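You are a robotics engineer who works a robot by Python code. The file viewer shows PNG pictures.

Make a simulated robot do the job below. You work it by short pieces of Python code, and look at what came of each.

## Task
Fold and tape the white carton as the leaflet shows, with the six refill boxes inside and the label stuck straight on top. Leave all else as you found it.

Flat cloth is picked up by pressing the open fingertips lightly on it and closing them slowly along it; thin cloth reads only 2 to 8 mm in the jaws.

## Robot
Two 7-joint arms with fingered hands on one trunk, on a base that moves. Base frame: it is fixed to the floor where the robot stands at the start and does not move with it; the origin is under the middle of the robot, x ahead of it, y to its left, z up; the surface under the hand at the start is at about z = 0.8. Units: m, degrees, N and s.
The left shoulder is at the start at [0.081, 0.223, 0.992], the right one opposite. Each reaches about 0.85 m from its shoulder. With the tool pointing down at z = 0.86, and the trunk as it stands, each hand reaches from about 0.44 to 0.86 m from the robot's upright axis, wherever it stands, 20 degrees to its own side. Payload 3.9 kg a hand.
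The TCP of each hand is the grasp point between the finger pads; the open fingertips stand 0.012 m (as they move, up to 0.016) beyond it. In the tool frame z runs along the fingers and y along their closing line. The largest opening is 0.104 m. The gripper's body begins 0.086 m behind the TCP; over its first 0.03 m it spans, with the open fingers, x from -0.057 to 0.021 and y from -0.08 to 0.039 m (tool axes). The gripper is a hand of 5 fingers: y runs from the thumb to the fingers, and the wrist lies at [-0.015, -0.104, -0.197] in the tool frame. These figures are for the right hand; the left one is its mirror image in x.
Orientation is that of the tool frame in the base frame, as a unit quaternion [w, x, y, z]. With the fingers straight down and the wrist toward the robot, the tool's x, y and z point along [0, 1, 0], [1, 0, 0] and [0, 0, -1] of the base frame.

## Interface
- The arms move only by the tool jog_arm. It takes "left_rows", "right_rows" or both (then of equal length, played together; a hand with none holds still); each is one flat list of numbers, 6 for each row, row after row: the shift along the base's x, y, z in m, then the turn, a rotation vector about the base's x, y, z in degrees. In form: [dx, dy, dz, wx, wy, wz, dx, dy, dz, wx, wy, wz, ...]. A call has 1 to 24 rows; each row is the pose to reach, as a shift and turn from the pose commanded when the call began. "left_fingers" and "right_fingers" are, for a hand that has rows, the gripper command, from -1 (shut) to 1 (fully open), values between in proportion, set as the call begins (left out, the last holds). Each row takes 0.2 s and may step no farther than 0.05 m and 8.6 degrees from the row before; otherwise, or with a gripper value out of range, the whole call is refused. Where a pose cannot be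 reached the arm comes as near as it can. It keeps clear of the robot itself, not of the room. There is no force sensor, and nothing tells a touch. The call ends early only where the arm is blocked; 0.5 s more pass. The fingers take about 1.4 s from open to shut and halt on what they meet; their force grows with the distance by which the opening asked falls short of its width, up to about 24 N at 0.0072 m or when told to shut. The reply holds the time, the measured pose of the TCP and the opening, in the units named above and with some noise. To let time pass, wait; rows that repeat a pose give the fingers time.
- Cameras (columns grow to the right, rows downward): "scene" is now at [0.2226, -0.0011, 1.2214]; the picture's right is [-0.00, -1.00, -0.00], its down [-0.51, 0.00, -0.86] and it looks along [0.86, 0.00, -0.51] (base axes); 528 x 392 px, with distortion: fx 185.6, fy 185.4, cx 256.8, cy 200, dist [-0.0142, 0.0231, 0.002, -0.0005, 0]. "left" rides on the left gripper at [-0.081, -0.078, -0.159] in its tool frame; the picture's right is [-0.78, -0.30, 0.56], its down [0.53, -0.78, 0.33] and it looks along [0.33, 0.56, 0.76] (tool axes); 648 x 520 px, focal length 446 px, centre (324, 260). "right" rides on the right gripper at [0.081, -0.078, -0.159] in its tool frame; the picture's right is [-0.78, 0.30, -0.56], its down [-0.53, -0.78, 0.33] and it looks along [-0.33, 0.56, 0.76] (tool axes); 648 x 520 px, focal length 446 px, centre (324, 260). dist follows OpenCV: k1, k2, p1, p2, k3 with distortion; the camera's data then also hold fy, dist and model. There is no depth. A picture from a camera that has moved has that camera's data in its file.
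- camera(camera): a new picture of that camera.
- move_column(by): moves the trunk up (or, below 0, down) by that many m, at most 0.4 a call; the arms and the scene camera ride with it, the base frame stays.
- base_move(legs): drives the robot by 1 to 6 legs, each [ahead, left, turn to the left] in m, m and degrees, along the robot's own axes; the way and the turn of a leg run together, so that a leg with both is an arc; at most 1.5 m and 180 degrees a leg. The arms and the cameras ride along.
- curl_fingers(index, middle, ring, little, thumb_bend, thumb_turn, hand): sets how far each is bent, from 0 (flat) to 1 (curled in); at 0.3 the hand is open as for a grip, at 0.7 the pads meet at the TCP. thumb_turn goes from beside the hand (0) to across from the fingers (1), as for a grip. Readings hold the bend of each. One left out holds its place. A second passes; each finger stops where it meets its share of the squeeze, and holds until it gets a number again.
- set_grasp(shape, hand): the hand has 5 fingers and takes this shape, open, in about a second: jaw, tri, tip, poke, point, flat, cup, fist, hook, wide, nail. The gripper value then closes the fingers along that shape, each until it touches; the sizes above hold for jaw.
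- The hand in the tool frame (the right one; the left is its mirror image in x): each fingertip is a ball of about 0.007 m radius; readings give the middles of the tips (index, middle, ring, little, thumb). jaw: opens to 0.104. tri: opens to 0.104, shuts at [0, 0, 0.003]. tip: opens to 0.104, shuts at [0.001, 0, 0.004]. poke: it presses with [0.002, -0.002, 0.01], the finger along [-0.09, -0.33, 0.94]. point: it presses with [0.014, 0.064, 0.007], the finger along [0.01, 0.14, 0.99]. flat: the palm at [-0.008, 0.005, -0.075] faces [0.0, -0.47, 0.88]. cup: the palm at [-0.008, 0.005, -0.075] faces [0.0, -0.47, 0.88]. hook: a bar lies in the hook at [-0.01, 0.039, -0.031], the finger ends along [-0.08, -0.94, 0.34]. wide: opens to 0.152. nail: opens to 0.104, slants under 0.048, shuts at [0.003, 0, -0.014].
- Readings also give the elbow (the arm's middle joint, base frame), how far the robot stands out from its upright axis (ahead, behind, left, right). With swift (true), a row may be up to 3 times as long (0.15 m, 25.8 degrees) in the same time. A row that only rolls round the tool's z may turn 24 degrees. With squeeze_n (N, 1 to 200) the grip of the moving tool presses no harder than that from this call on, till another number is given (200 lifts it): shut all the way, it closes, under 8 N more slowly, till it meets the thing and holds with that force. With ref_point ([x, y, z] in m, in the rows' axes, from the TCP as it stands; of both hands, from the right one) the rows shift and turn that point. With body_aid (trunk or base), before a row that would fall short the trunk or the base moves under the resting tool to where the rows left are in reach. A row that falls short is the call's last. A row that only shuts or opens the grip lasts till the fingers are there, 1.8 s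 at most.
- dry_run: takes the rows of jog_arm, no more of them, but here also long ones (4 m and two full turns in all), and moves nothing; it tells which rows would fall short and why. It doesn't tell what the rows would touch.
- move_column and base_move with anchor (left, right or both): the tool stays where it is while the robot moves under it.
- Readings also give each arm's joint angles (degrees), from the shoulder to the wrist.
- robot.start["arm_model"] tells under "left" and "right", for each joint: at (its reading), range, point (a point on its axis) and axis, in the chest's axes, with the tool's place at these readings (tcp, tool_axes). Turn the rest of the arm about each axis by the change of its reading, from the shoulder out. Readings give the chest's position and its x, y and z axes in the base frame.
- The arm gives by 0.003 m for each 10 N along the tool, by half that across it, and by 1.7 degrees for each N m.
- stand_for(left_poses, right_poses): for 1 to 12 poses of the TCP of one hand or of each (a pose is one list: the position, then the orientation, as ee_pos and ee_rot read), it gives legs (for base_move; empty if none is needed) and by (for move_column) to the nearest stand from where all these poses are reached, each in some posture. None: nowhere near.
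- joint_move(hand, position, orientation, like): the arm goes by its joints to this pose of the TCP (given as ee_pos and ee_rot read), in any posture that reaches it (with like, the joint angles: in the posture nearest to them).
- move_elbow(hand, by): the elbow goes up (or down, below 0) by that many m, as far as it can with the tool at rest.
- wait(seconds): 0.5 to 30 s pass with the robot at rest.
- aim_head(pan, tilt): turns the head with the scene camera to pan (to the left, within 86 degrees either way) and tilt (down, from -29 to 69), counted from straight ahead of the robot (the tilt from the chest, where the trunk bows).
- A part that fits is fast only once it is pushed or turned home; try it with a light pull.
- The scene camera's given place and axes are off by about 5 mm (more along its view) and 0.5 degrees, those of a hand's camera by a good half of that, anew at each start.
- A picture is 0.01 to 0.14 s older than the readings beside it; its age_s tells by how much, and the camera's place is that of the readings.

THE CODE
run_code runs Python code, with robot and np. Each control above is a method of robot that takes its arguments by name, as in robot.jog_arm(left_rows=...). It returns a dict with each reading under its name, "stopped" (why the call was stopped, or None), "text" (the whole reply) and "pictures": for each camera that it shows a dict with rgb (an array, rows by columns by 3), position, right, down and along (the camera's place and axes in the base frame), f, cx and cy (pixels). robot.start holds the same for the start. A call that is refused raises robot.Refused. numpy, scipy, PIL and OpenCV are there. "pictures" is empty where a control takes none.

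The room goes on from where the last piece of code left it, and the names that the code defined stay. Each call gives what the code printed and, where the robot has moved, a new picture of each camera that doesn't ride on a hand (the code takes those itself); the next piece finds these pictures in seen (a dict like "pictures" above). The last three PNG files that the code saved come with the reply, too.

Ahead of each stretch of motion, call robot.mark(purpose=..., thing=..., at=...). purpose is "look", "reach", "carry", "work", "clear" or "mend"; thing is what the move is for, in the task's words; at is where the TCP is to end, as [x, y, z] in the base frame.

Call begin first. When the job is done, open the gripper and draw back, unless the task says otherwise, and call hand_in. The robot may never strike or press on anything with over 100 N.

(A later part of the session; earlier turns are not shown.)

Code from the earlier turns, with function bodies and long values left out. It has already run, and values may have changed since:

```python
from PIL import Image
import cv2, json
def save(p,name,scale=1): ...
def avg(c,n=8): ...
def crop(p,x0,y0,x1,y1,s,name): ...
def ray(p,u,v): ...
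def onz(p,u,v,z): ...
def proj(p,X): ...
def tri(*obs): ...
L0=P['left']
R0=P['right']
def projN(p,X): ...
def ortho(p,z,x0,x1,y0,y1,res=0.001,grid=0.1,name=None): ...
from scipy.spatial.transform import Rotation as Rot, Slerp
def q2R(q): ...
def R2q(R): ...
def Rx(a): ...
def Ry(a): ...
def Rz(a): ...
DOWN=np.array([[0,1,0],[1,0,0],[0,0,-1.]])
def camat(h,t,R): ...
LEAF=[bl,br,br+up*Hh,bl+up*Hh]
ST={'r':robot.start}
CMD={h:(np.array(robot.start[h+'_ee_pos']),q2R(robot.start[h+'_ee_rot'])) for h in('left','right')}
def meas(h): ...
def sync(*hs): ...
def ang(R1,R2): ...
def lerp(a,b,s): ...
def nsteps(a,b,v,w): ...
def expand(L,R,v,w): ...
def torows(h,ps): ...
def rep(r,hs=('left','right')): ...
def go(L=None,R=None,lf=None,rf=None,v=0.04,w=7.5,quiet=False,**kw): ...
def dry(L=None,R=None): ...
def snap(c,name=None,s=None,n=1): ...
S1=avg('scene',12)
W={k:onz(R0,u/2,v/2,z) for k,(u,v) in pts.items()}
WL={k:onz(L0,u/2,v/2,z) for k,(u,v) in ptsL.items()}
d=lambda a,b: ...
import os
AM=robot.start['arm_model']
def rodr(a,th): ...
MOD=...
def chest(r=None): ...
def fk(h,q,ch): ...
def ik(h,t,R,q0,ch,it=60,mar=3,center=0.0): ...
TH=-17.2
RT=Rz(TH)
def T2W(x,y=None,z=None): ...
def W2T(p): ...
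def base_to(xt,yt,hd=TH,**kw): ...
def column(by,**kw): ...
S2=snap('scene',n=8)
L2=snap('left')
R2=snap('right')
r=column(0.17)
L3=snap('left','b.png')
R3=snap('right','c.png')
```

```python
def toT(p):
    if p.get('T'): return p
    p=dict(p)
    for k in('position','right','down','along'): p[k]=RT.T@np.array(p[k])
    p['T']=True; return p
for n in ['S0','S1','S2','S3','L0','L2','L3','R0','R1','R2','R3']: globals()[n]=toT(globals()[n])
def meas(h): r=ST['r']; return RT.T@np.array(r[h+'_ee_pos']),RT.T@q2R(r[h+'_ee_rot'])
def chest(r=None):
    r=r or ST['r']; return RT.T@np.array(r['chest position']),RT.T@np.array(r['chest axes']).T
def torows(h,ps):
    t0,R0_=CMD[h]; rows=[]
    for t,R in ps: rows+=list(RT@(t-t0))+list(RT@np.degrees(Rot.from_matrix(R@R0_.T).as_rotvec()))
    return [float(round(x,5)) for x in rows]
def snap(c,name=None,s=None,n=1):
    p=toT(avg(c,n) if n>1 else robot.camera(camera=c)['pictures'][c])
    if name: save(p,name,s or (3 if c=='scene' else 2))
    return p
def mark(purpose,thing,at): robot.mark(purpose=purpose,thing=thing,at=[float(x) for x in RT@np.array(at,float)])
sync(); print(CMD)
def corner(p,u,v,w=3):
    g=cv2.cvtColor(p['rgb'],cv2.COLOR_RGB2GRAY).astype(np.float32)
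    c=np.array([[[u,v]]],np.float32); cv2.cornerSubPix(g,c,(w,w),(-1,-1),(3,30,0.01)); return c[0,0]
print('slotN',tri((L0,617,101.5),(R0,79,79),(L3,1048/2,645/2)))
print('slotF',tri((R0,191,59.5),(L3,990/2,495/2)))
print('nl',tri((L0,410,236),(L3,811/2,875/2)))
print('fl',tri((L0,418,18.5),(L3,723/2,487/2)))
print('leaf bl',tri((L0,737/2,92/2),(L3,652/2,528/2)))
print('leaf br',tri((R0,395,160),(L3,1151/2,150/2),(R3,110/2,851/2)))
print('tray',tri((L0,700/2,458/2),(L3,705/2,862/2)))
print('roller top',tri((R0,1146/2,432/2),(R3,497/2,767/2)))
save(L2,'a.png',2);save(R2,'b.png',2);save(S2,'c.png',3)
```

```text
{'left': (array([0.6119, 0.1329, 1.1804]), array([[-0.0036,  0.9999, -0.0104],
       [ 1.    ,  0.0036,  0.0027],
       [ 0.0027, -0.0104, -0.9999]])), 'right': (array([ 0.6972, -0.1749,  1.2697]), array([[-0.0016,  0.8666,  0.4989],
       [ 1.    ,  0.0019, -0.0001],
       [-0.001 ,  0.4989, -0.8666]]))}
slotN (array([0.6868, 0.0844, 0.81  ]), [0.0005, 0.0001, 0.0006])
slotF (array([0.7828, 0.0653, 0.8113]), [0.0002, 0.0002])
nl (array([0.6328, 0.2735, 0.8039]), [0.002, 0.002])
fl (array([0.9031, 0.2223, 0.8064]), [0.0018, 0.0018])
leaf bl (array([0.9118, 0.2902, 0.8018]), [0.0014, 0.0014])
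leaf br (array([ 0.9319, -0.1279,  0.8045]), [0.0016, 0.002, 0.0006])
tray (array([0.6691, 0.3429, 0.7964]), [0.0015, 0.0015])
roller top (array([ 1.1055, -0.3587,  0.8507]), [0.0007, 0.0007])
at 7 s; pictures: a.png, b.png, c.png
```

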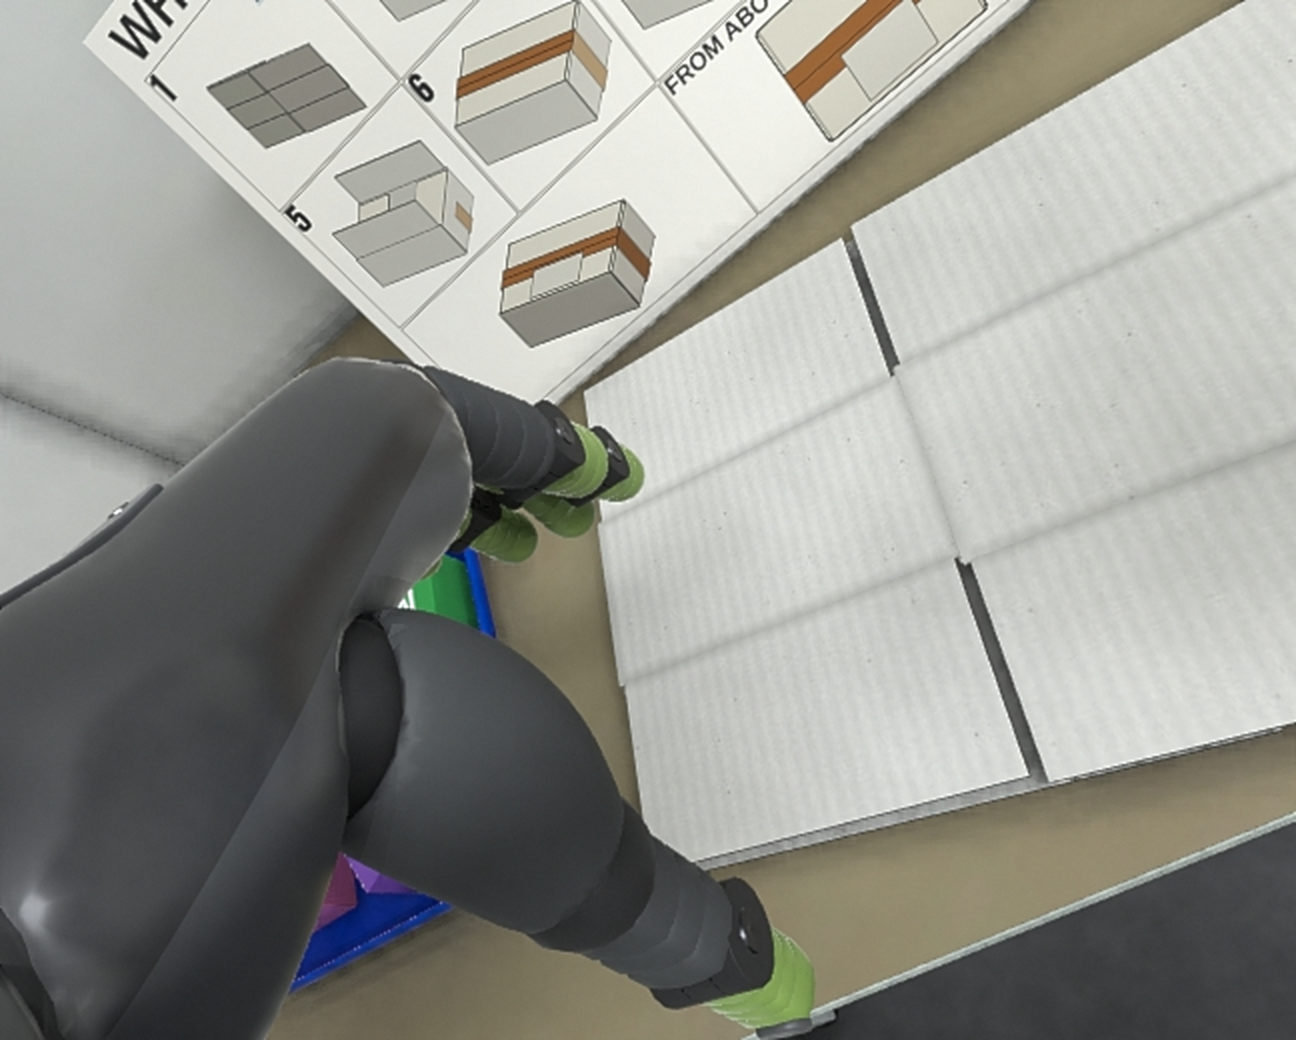

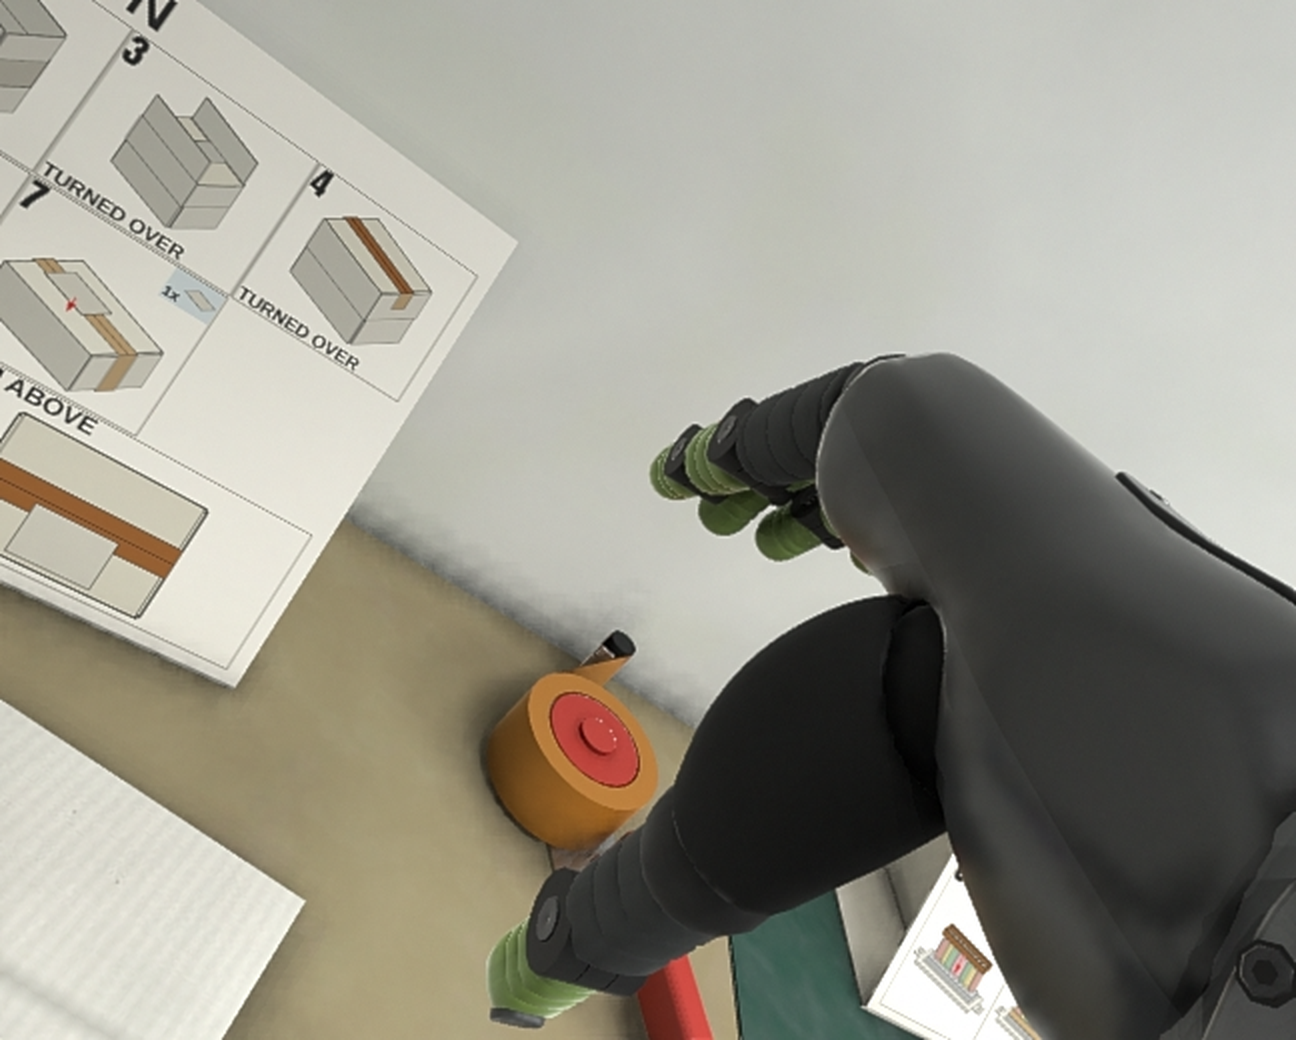

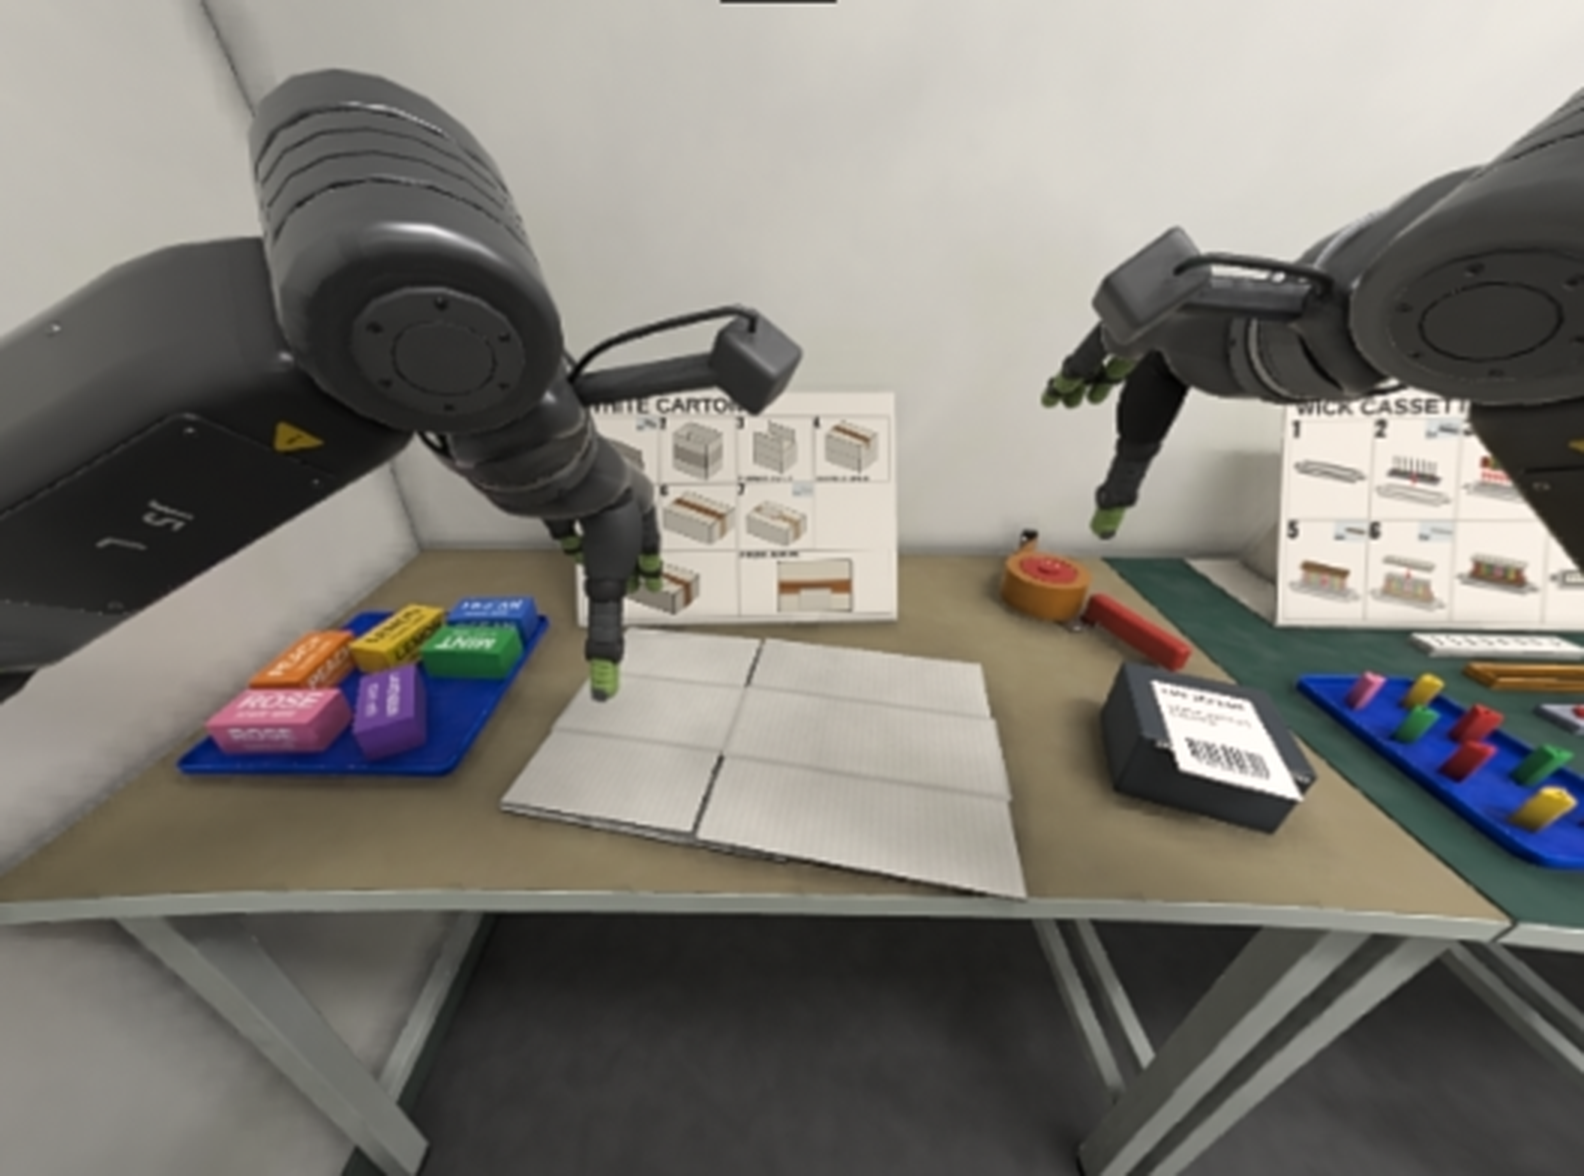

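```python
R3=snap('right',n=6)
def cropim(p,x0,y0,x1,y1,s):
    im=Image.fromarray(p['rgb'][y0:y1,x0:x1]); return im.resize((im.width*s,im.height*s),Image.LANCZOS)
def side(ims,name):
    Wd=sum(i.width for i in ims);Hh=max(i.height for i in ims); o=Image.new('RGB',(Wd,Hh)); x=0
    for i in ims: o.paste(i,(x,0)); x+=i.width
    o.save(name)
side([cropim(R3,205,365,275,425,8),cropim(R2,265,300,335,360,8),cropim(R0,520,195,590,255,8)],'a.png')
cropim(R3,160,360,320,520,7).save('b.png')
ortho(R3,0.851,0.8,1.2,-0.55,-0.15,res=0.0004,grid=0.05,name='c.png');
```

```text
at 7 s; pictures: a.png, b.png, c.png
```

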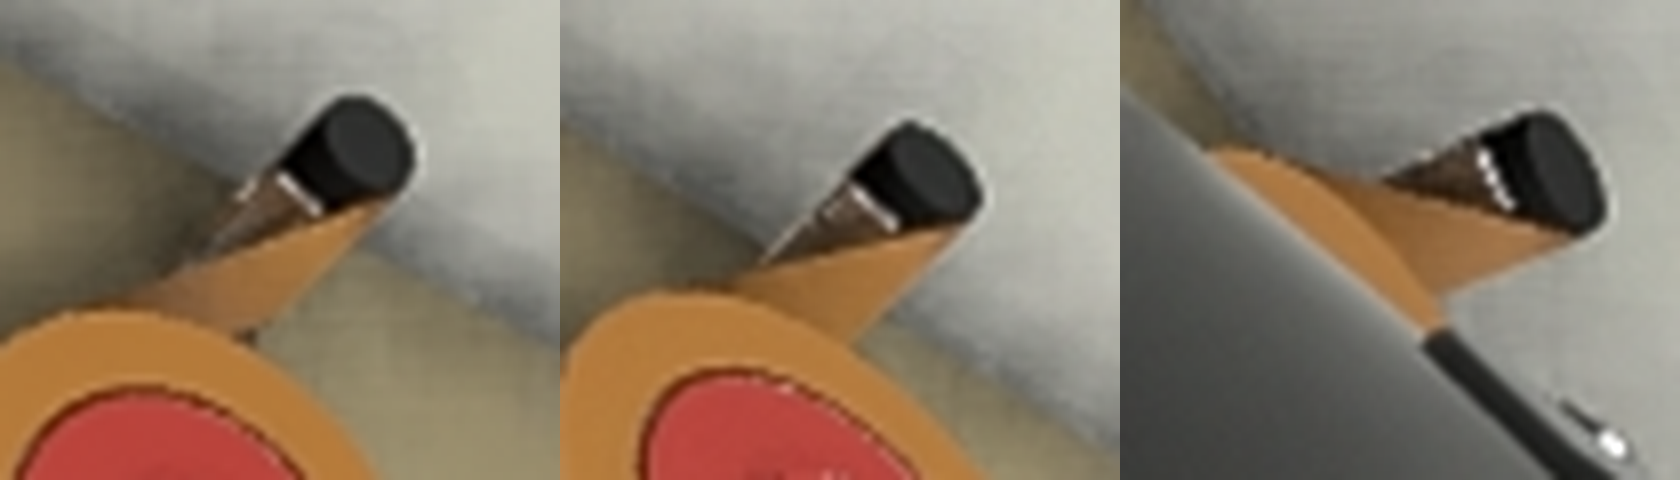

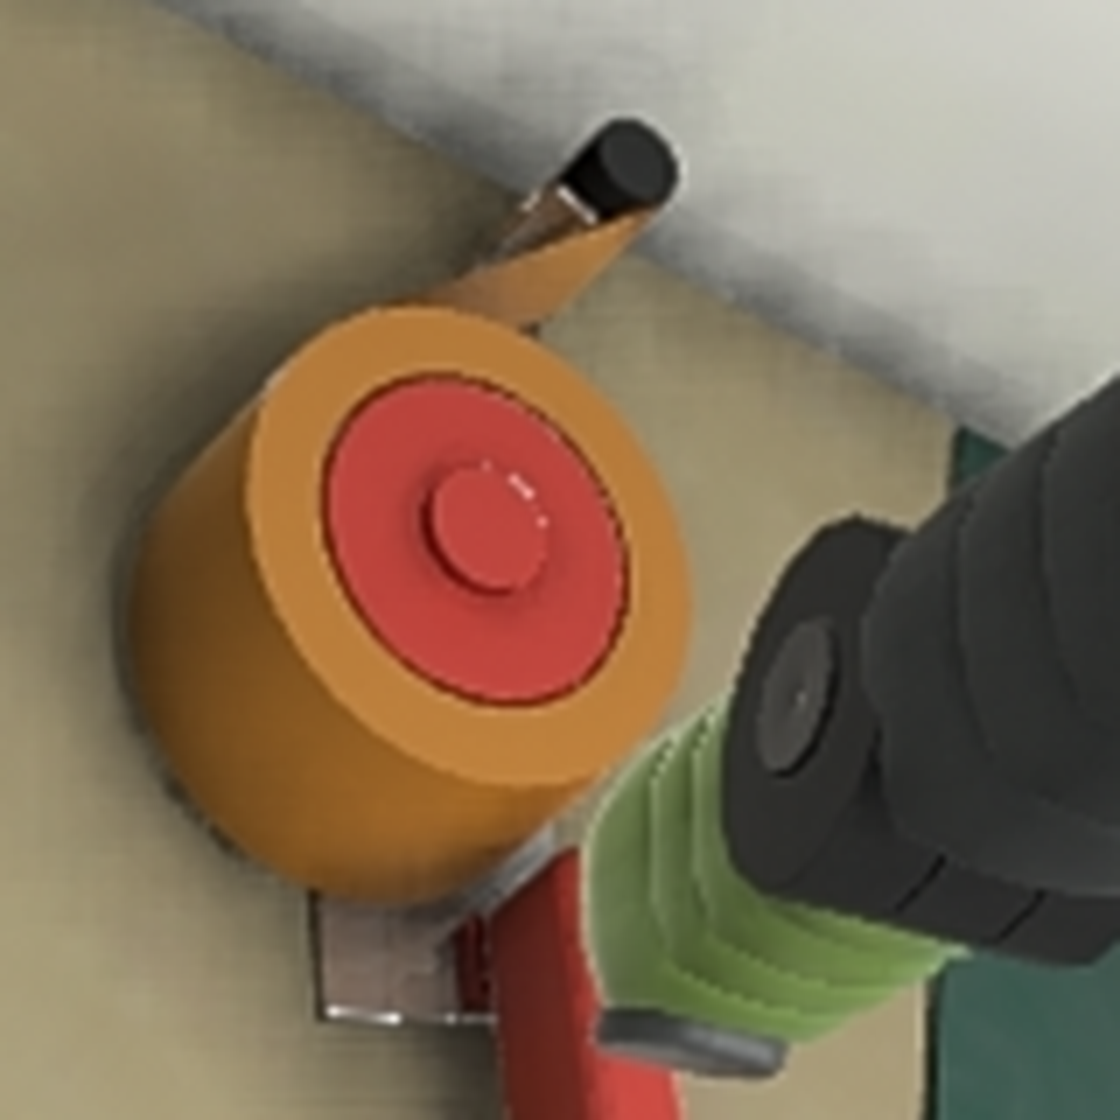

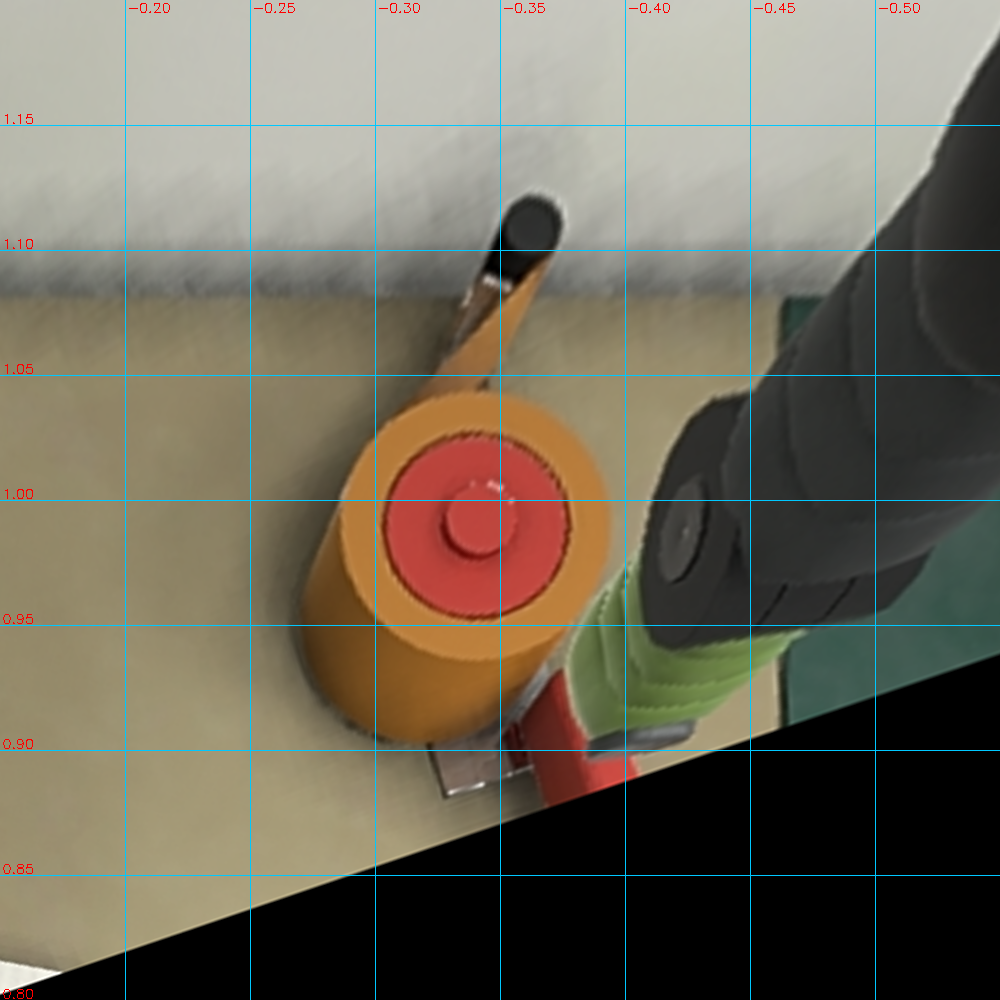

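```python
ez=np.array([0,0,1.]); ZT=0.795
def frame(x=None,y=None,z=None):
    if x is None: x=np.cross(y,z)
    if y is None: y=np.cross(z,x)
    if z is None: z=np.cross(x,y)
    M=np.array([x,y,z],float).T; U,_,Vt=np.linalg.svd(M/np.linalg.norm(M,axis=0)); return U@Vt
def cs(a): return np.cos(np.radians(a)),np.sin(np.radians(a))
cv_=Rz(-10.7)@[1,0,0]; cu=Rz(-10.7)@[0,1,0]
A0=np.array([0.7685,0.251,ZT]); C0=np.array([0.6875,-0.1803,ZT]); B0=A0-0.26*cu
def sideR(p,u=cu,v=cv_): c,s=cs(p); return frame(x=v,z=c*u-s*ez)
def sideL(p,u=cu,v=cv_): c,s=cs(p); return frame(x=-v,z=-c*u-s*ez)
TIP={'right':np.array([-0.0025,0.0587,0.0036]),'left':np.array([0.002,0.0585,0.0036])}
def at(pt,R,loc): return (np.array(pt)-R@np.array(loc),R)
def chk(h,poses,ch=None,q0=None,dx=(0,0,0),show=True,sub=True):
    ch=ch or chest(); ch=(ch[0]+np.array(dx),ch[1]); q=np.array(q0 if q0 is not None else ST['r'][h+'_joint angles'],float)
    cur=fk(h,q,ch)[:2]; worst=0
    for i,P_ in enumerate(poses):
        P_=(np.array(P_[0],float),P_[1]); k=nsteps(cur,P_,0.05,10) if sub else 1
        for j in range(k):
            t,R=lerp(cur,P_,(j+1)/k); q,ep,er,pts=ik(h,t,R,q,ch,center=6)
        cur=P_; worst=max(worst,ep*1000+er)
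        if show: print(h[0],i,np.round(q).astype(int),f'err {ep*1000:.0f}mm {er:.1f}deg elbow',np.round(pts[3],2),'wrist',np.round(pts[5],2))
    return q,worst
Rp=[at(B0-0.187*cs(th)[0]*cu+(0.187*cs(th)[1]+0.005)*ez,sideR(p),TIP['right']) for th,p in[(0,45),(20,30),(45,25),(90,20),(120,30)]]
ctr=(A0+B0)/2+0.09*ez
Rp+=[(B0+0.09*ez-0.011*cu,sideR(0))]; Lp=[at(A0+0.007*cu+0.007*ez,sideL(35),TIP['left']),(A0+0.09*ez+0.011*cu,sideL(0))]
for a in(45,90):
    Q=Ry(-a); c=np.array([0.70,0.05,0.96])
    Rp.append((c+[0,-.141,0],Q@sideR(0,np.array([0,1,0]),np.array([1,0,0])))); Lp.append((c+[0,.141,0],Q@sideL(0,np.array([0,1,0]),np.array([1,0,0]))))
for dx in (0.12,0.17):
    print('dx',dx); chk('right',Rp,dx=(dx,0,0)); chk('left',Lp,dx=(dx,0,0))
```

```text
dx 0.12
r 0 [ 80  48 -93  93 -94  72 -35] err 0mm 0.0deg elbow [ 0.45 -0.41  1.12] wrist [ 0.67 -0.21  1.06]
r 1 [ 78  57 -83  96 -82  69 -43] err 0mm 0.0deg elbow [ 0.41 -0.44  1.13] wrist [ 0.66 -0.27  1.11]
r 2 [ 83  54 -80  97 -77  71 -39] err 0mm 0.0deg elbow [ 0.43 -0.43  1.15] wrist [ 0.66 -0.24  1.17]
r 3 [ 89  38 -80  92 -78  69 -27] err 0mm 0.0deg elbow [ 0.49 -0.36  1.16] wrist [ 0.68 -0.13  1.21]
r 4 [ 94  17 -87  76 -81  72 -20] err 0mm 0.0deg elbow [ 0.54 -0.25  1.19] wrist [ 0.71 -0.    1.2 ]
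r 5 [ 58  44 -73  87 -70  45 -59] err 0mm 0.0deg elbow [ 0.43 -0.39  1.04] wrist [ 0.67 -0.21  0.99]
r 6 [  45   58  -54  100  -68   34 -104] err 0mm 0.0deg elbow [ 0.36 -0.45  1.04] wrist [ 0.62 -0.29  1.02]
r 7 [  14   26   -6   96  -76   46 -160] err 0mm 0.0deg elbow [ 0.3  -0.32  0.89] wrist [ 0.6  -0.29  0.95]
l 0 [ 79  34 -89  59 -78  75 -80] err 0mm 0.0deg elbow [0.49 0.44 1.11] wrist [0.77 0.33 1.05]
l 1 [  73   23  -75   11  -53   98 -117] err 1mm 0.2deg elbow [0.51 0.38 1.08] wrist [0.79 0.46 0.99]
l 2 [  47   59  -58   99  -62   34 -109] err 0mm 0.0deg elbow [0.35 0.54 1.05] wrist [0.62 0.39 1.02]
l 3 [  14   26   -4   95  -76   49 -161] err 0mm 0.0deg elbow [0.3  0.41 0.89] wrist [0.6  0.39 0.95]
dx 0.17
r 0 [ 78  54 -93 105 -98  71 -28] err 0mm 0.0deg elbow [ 0.47 -0.43  1.12] wrist [ 0.67 -0.21  1.06]
r 1 [ 77  64 -83 108 -85  67 -38] err 0mm 0.0deg elbow [ 0.43 -0.46  1.13] wrist [ 0.66 -0.27  1.11]
r 2 [ 81  61 -78 110 -79  70 -33] err 0mm 0.0deg elbow [ 0.45 -0.46  1.15] wrist [ 0.66 -0.24  1.17]
r 3 [ 88  43 -79 105 -80  68 -19] err 0mm 0.0deg elbow [ 0.53 -0.39  1.16] wrist [ 0.68 -0.13  1.21]
r 4 [ 94  21 -87  90 -84  71 -10] err 0mm 0.0deg elbow [ 0.58 -0.28  1.18] wrist [ 0.71 -0.    1.2 ]
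r 5 [ 57  50 -75 100 -74  39 -53] err 0mm 0.0deg elbow [ 0.46 -0.42  1.05] wrist [ 0.67 -0.21  0.99]
r 6 [  42   65  -57  111  -68   28 -102] err 0mm 0.0deg elbow [ 0.38 -0.47  1.06] wrist [ 0.62 -0.29  1.02]
r 7 [   4   28   -3  106  -76   45 -159] err 0mm 0.0deg elbow [ 0.3  -0.33  0.89] wrist [ 0.6  -0.29  0.95]
l 0 [ 78  43 -90  76 -80  72 -72] err 0mm 0.0deg elbow [0.51 0.48 1.11] wrist [0.77 0.33 1.05]
l 1 [  66   42  -75   50  -50   85 -104] err 0mm 0.0deg elbow [0.5  0.47 1.07] wrist [0.79 0.46 0.99]
l 2 [  43   67  -59  109  -62   28 -107] err 0mm 0.0deg elbow [0.37 0.56 1.07] wrist [0.62 0.39 1.02]
l 3 [   4   27   -1  105  -76   48 -160] err 0mm 0.0deg elbow [0.3  0.42 0.88] wrist [0.6  0.39 0.95]
at 7 s; pictures: none, as the robot has not moved
```

```python
mark('look','white carton',CMD['right'][0])
def head(pan,tilt):
    r=robot.aim_head(pan=pan,tilt=tilt); ST['r']=r; return r
r=head(0,46)
S4=snap('scene','a.png',n=6); print(S4['position'],S4['along'])
```

```text
[0.173  0.0415 1.3821] [ 0.6669  0.0032 -0.7452]
at 8 s; pictures: scene, a.png
```

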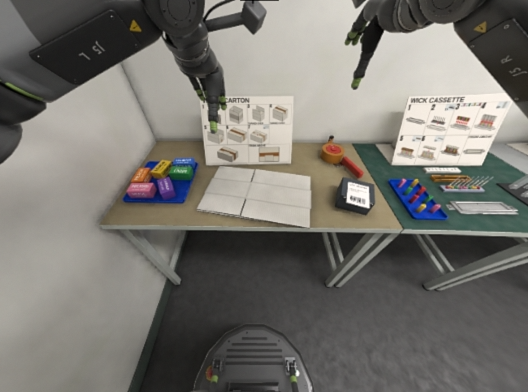

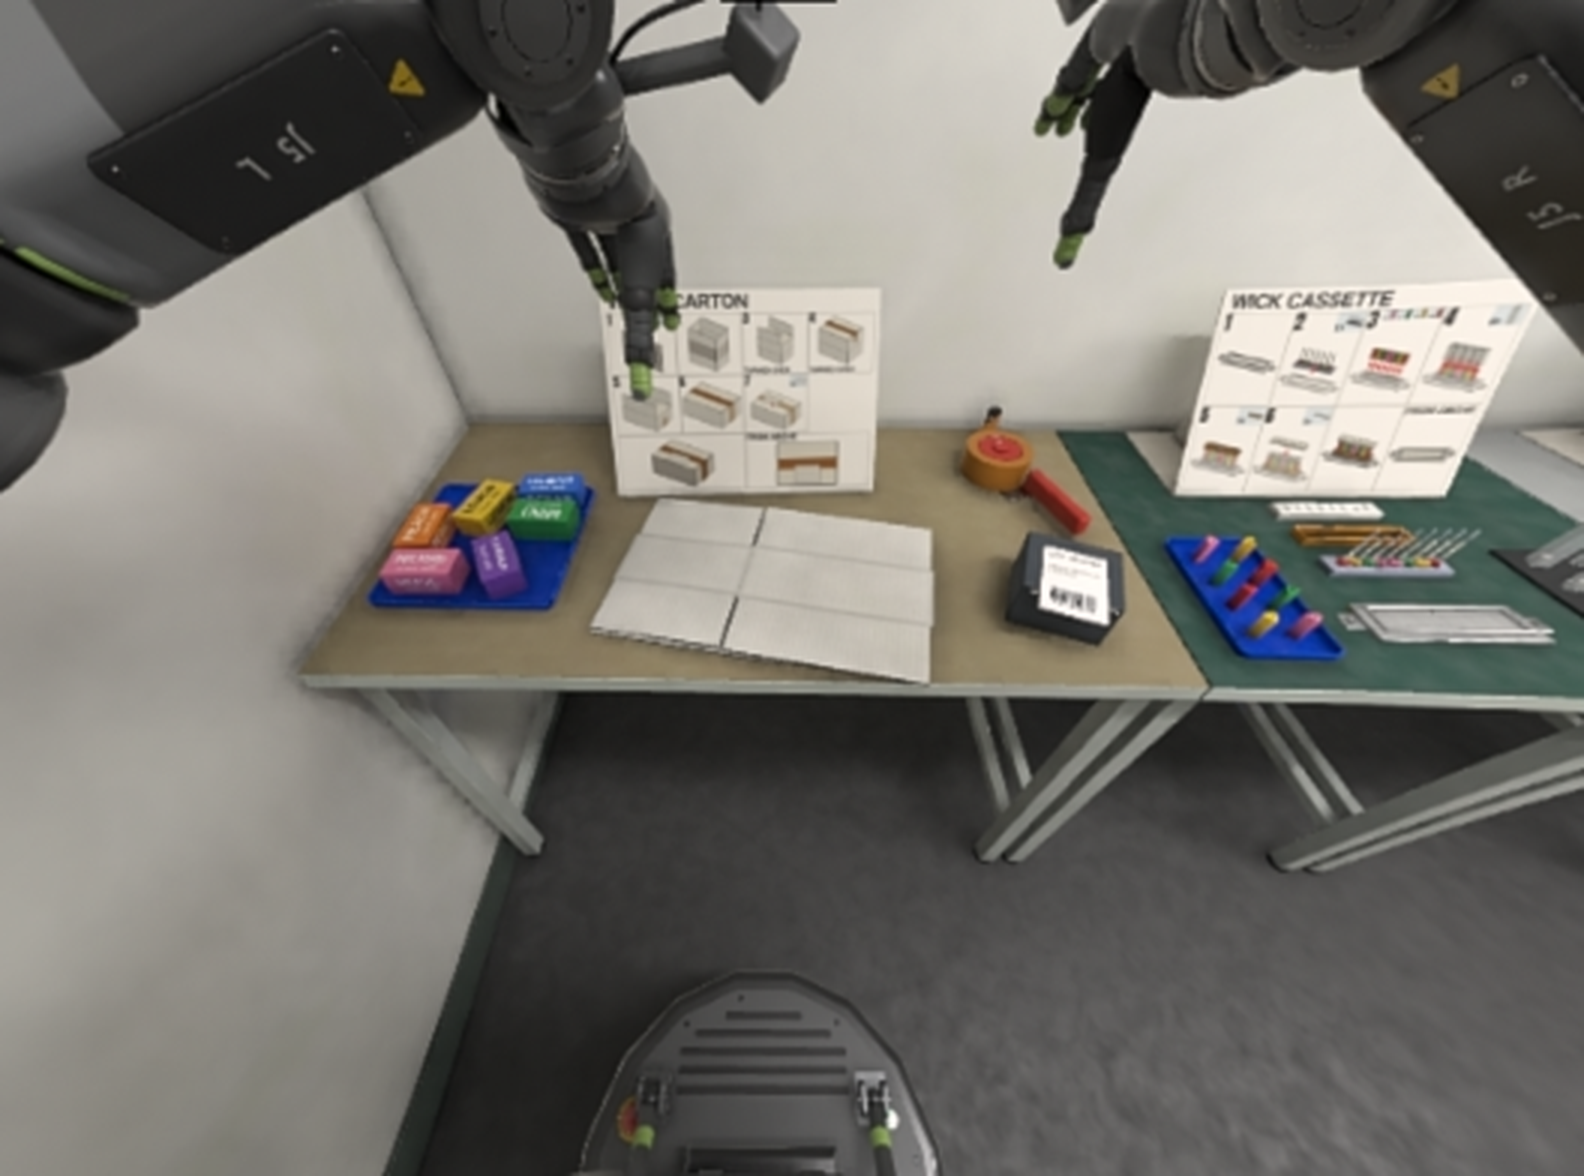

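```python
MR=np.zeros((520,648),np.uint8)
cv2.fillPoly(MR,[np.array([(320,235),(345,208),(440,172),(480,172),(648,290),(648,520),(235,520),(240,470),(275,432),(335,395),(345,340),(400,300),(430,292),(345,270)])],1)
DT=cv2.distanceTransform(np.pad(1-MR,1),cv2.DIST_L2,3)[1:-1,1:-1]
def vis(h,t,R,pts):
    c=camat(h,np.array(t,float),R); u,v=projN(c,np.array(pts,float))
    if h=='left': u=647-u
    ok=(u>=0)&(u<648)&(v>=0)&(v<520)
    return np.where(ok,DT[np.clip(v,0,519).astype(int),np.clip(u,0,647).astype(int)],-50),c
GP=[(1.12,-.36,.85),(1.11,-.31,.82),(1.0,-.28,.85),(1.0,-.40,.85),(.92,-.39,.83),(.80,-.44,.83)]
res=[]; ch=chest(); ch2=(ch[0]+[.145,-.03,0],ch[1])
for yaw in range(-90,1,15):
  for p in range(-45,16,15):
    for ro in(-20,0,20):
      R=Rz(yaw)@Ry(-p)@Rx(ro)@DOWN
      for x in np.arange(.8,1.0,.04):
        for y in np.arange(-.4,-.15,.05):
          for z in(1.0,1.05,1.1):
            d,c=vis('right',[x,y,z],R,GP)
            if d.min()>10:
                dv=np.array([1.09,-.35,.83])-c['position']; res.append((np.linalg.norm(dv),np.degrees(np.arccos(-dv[2]/np.linalg.norm(dv))),yaw,p,ro,x,y,z))
res.sort(key=lambda a:a[0]+a[1]*0.004)
n=0
for a in res[:200]:
    R=Rz(a[2])@Ry(-a[3])@Rx(a[4])@DOWN
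    q,w=chk('right',[(a[5:],R)],ch=ch2,show=False)
    if w<1: print(np.round(a,2),np.round(q)); n+=1
    if n>12: break
```

```text
[  0.38  23.17 -90.   -45.    20.     0.92  -0.3    1.  ] [ 94.  31. -87.  36. -87.  77. -72.]
[  0.38  23.39 -90.   -45.    20.     0.92  -0.25   1.  ] [ 94.  30. -88.  43. -88.  76. -64.]
[  0.4   24.88 -90.   -30.    20.     0.92  -0.25   1.  ] [ 97.  26. -95.  46. -98.  79. -58.]
[  0.43  20.53 -90.   -45.    20.     0.92  -0.3    1.05] [ 99.  30. -88.  33. -86.  82. -73.]
[  0.43  20.72 -90.   -45.    20.     0.92  -0.25   1.05] [ 99.  28. -89.  40. -86.  81. -65.]
[  0.4   28.45 -90.   -45.    20.     0.88  -0.3    1.  ] [ 94.  42. -89.  57. -88.  76. -62.]
[  0.37  38.16 -30.     0.   -20.     0.92  -0.35   1.  ] [  99.   20. -107.   35. -114.   73. -136.]
[  0.41  28.48 -90.   -30.    20.     0.92  -0.2    1.  ] [ 98.  22. -96.  47. -98.  80. -52.]
[  0.41  29.42 -90.   -30.    20.     0.88  -0.25   1.  ] [ 99.  35. -97.  64. -99.  80. -48.]
[  0.41  33.19 -15.   -15.     0.     0.88  -0.4    1.  ] [  97.   35.  -92.   34.  -94.   72. -165.]
[  0.44  25.36 -90.   -45.    20.     0.88  -0.3    1.05] [100.  41. -90.  55. -86.  81. -62.]
[  0.44  26.28 -45.   -15.     0.     0.88  -0.35   1.05] [ 104.   30.  -98.   39.  -99.   83. -126.]
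[  0.44  25.5  -90.   -45.    20.     0.88  -0.25   1.05] [100.  38. -91.  60. -87.  80. -55.]
at 8 s; pictures: none, as the robot has not moved
```

```python
mark('reach','white carton',[0.92,-0.27,1.01])
r=base_to(0.22,0.015)
print(r['stands out'])
Rg=Rz(-90)@Ry(45)@Rx(20)@DOWN
Lpre=at(A0+0.03*cu+0.14*ez,sideL(40),TIP['left'])
chk('left',[Lpre]); chk('right',[([.92,-.27,1.01],Rg)])
r=go(L=[Lpre],R=[([.92,-.27,1.01],Rg)])
print(W2T(r['left_elbow']),W2T(r['right_elbow']),chest()[0])
R5=snap('right','a.png',n=4); L5=snap('left','b.png')
```

```text
base T [0.2222 0.0159 0.    ] -17.4 None
[0.678, 0.372, 0.429, 0.513]
l 0 [ 97  44 -95  71 -74  85 -74] err 0mm 0.0deg elbow [0.49 0.45 1.19] wrist [0.77 0.33 1.19]
r 0 [ 95  30 -88  39 -87  77 -68] err 0mm 0.0deg elbow [ 0.54 -0.35  1.19] wrist [ 0.84 -0.32  1.21]
t 14.5
 left: pos [0.7668 0.2455 0.9841] err [-2.8 -0.3  2. ]mm 0.1deg w=0.1036 q=[83.9, 43.6, -72.3, 72.8, -86.9, 95.6, -71.8]
 right: pos [ 0.9177 -0.2695  1.0115] err [-2.3  0.5  1.5]mm 0.6deg w=0.1036 q=[84.2, 27.3, -53.2, 41.2, -117.0, 89.0, -68.8]
[0.4919 0.4484 1.1449] [ 0.5442 -0.3428  1.1443] [0.2069 0.0142 1.1765]
at 15 s; pictures: scene, a.png, b.png
```

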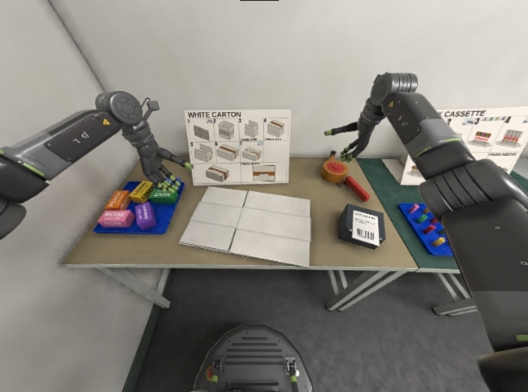

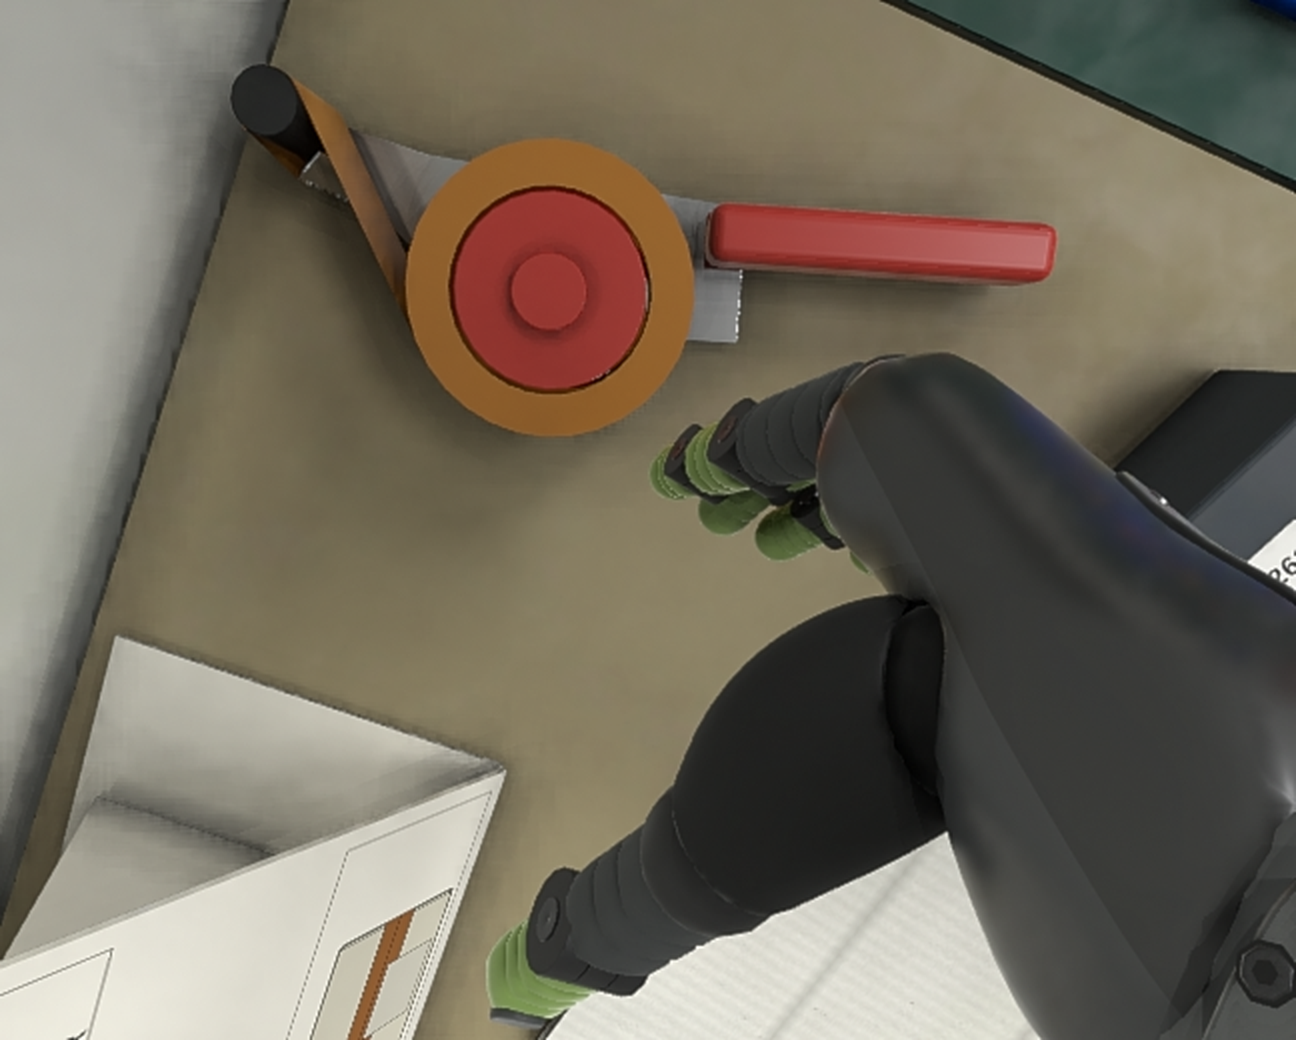

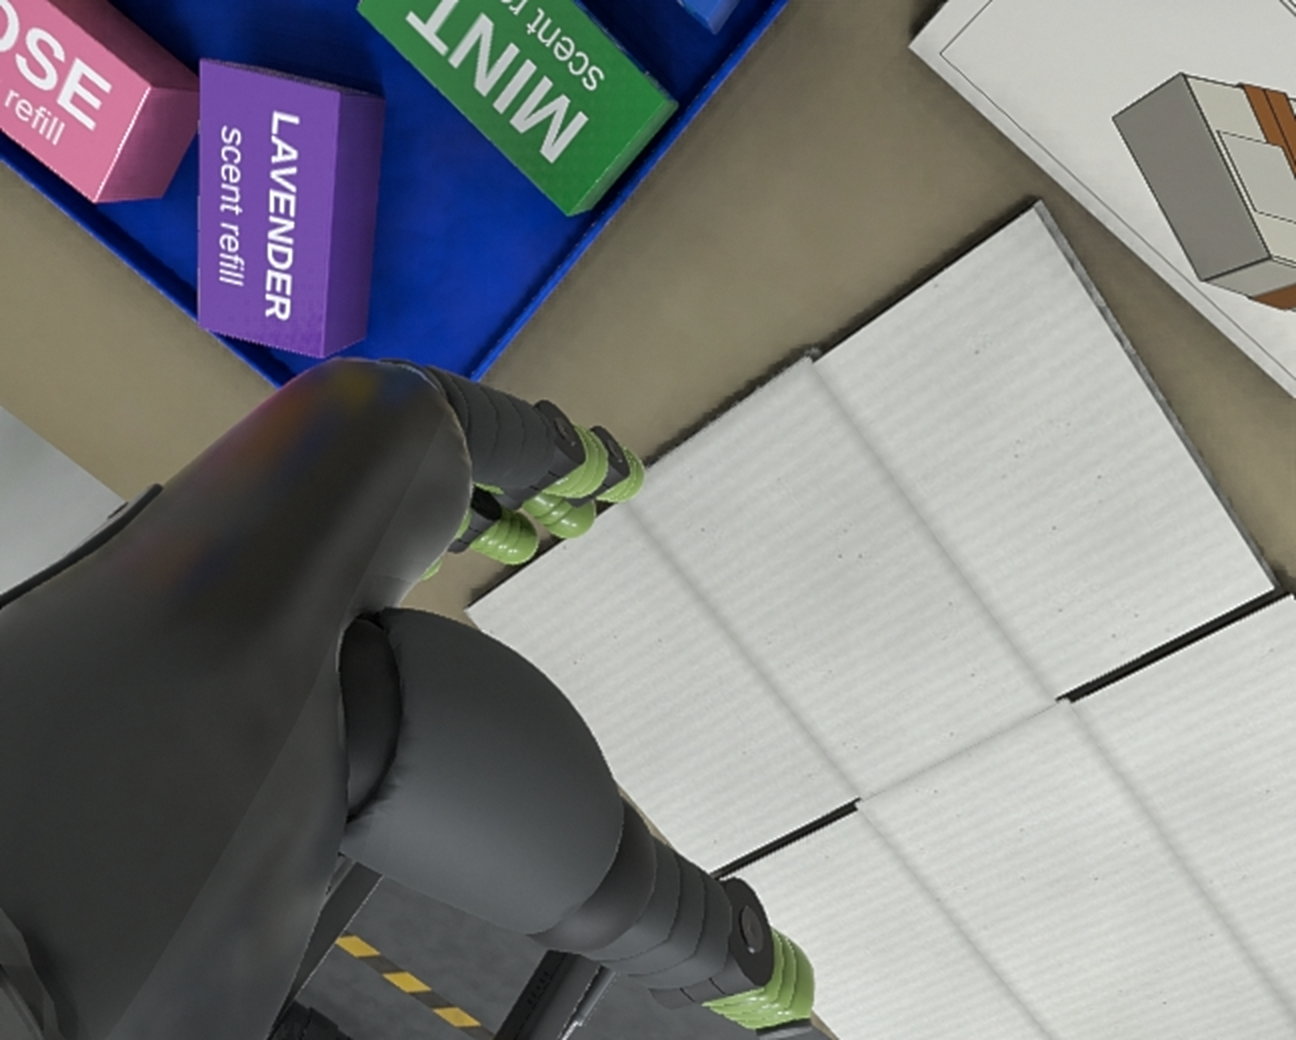

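```python
R5=snap('right',n=8)
cropim(R5,100,15,260,175,7).save('a.png')
ortho(R5,0.85,0.75,1.15,-0.52,-0.22,res=0.00033,grid=0.05,name='b.png');
print('roller top',tri((R0,1146/2,432/2),(R3,497/2,767/2),(R5,263/2,100/2),(R2,619/2,644/2)))
print('knob',tri((R3,459/2,871/2),(R5,549/2,292/2),(R2,600/2,735/2)))
print('plate corner',tri((R3,411/2,1011/2),(R5,737/2,341/2)))
print('leaf br',tri((R0,395,160),(R3,110/2,851/2),(R5,505/2,770/2),(R2,234/2,687/2)))
print('leaf bl',tri((L0,737/2,92/2),(L3,652/2,528/2),(L5,910/2,47/2)))
print('nl',tri((L0,410,236),(L3,811/2,875/2),(L5,466/2,609/2)))
print('fl',tri((L0,418,18.5),(L3,723/2,487/2),(L5,1034/2,203/2)))
print('slotN',tri((L0,617,101.5),(R0,79,79),(L3,1048/2,645/2),(L5,858/2,803/2)))
print('slotF',tri((R0,191,59.5),(L3,990/2,495/2),(L5,1059/2,699/2)))
cropim(L5,380,80,580,260,6).save('c.png')
```

```text
roller top (array([ 1.1097, -0.3608,  0.8489]), [0.0008, 0.0017, 0.0026, 0.0026])
knob (array([ 0.9877, -0.3394,  0.8579]), [0.0016, 0.0033, 0.0025])
plate corner (array([ 0.9146, -0.3508,  0.799 ]), [0.0015, 0.0015])
leaf br (array([ 0.9339, -0.1275,  0.8031]), [0.0012, 0.0008, 0.0028, 0.0028])
leaf bl (array([0.9115, 0.2903, 0.802 ]), [0.0013, 0.0016, 0.0004])
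nl (array([0.6321, 0.2732, 0.8054]), [0.0017, 0.0023, 0.0007])
fl (array([0.9051, 0.223 , 0.8043]), [0.0018, 0.002, 0.0003])
slotN (array([0.6861, 0.084 , 0.8115]), [0.0011, 0.0003, 0.0002, 0.0008])
slotF (array([0.7834, 0.0655, 0.8105]), [0.0003, 0.0004, 0.0001])
at 15 s; pictures: a.png, b.png, c.png
```

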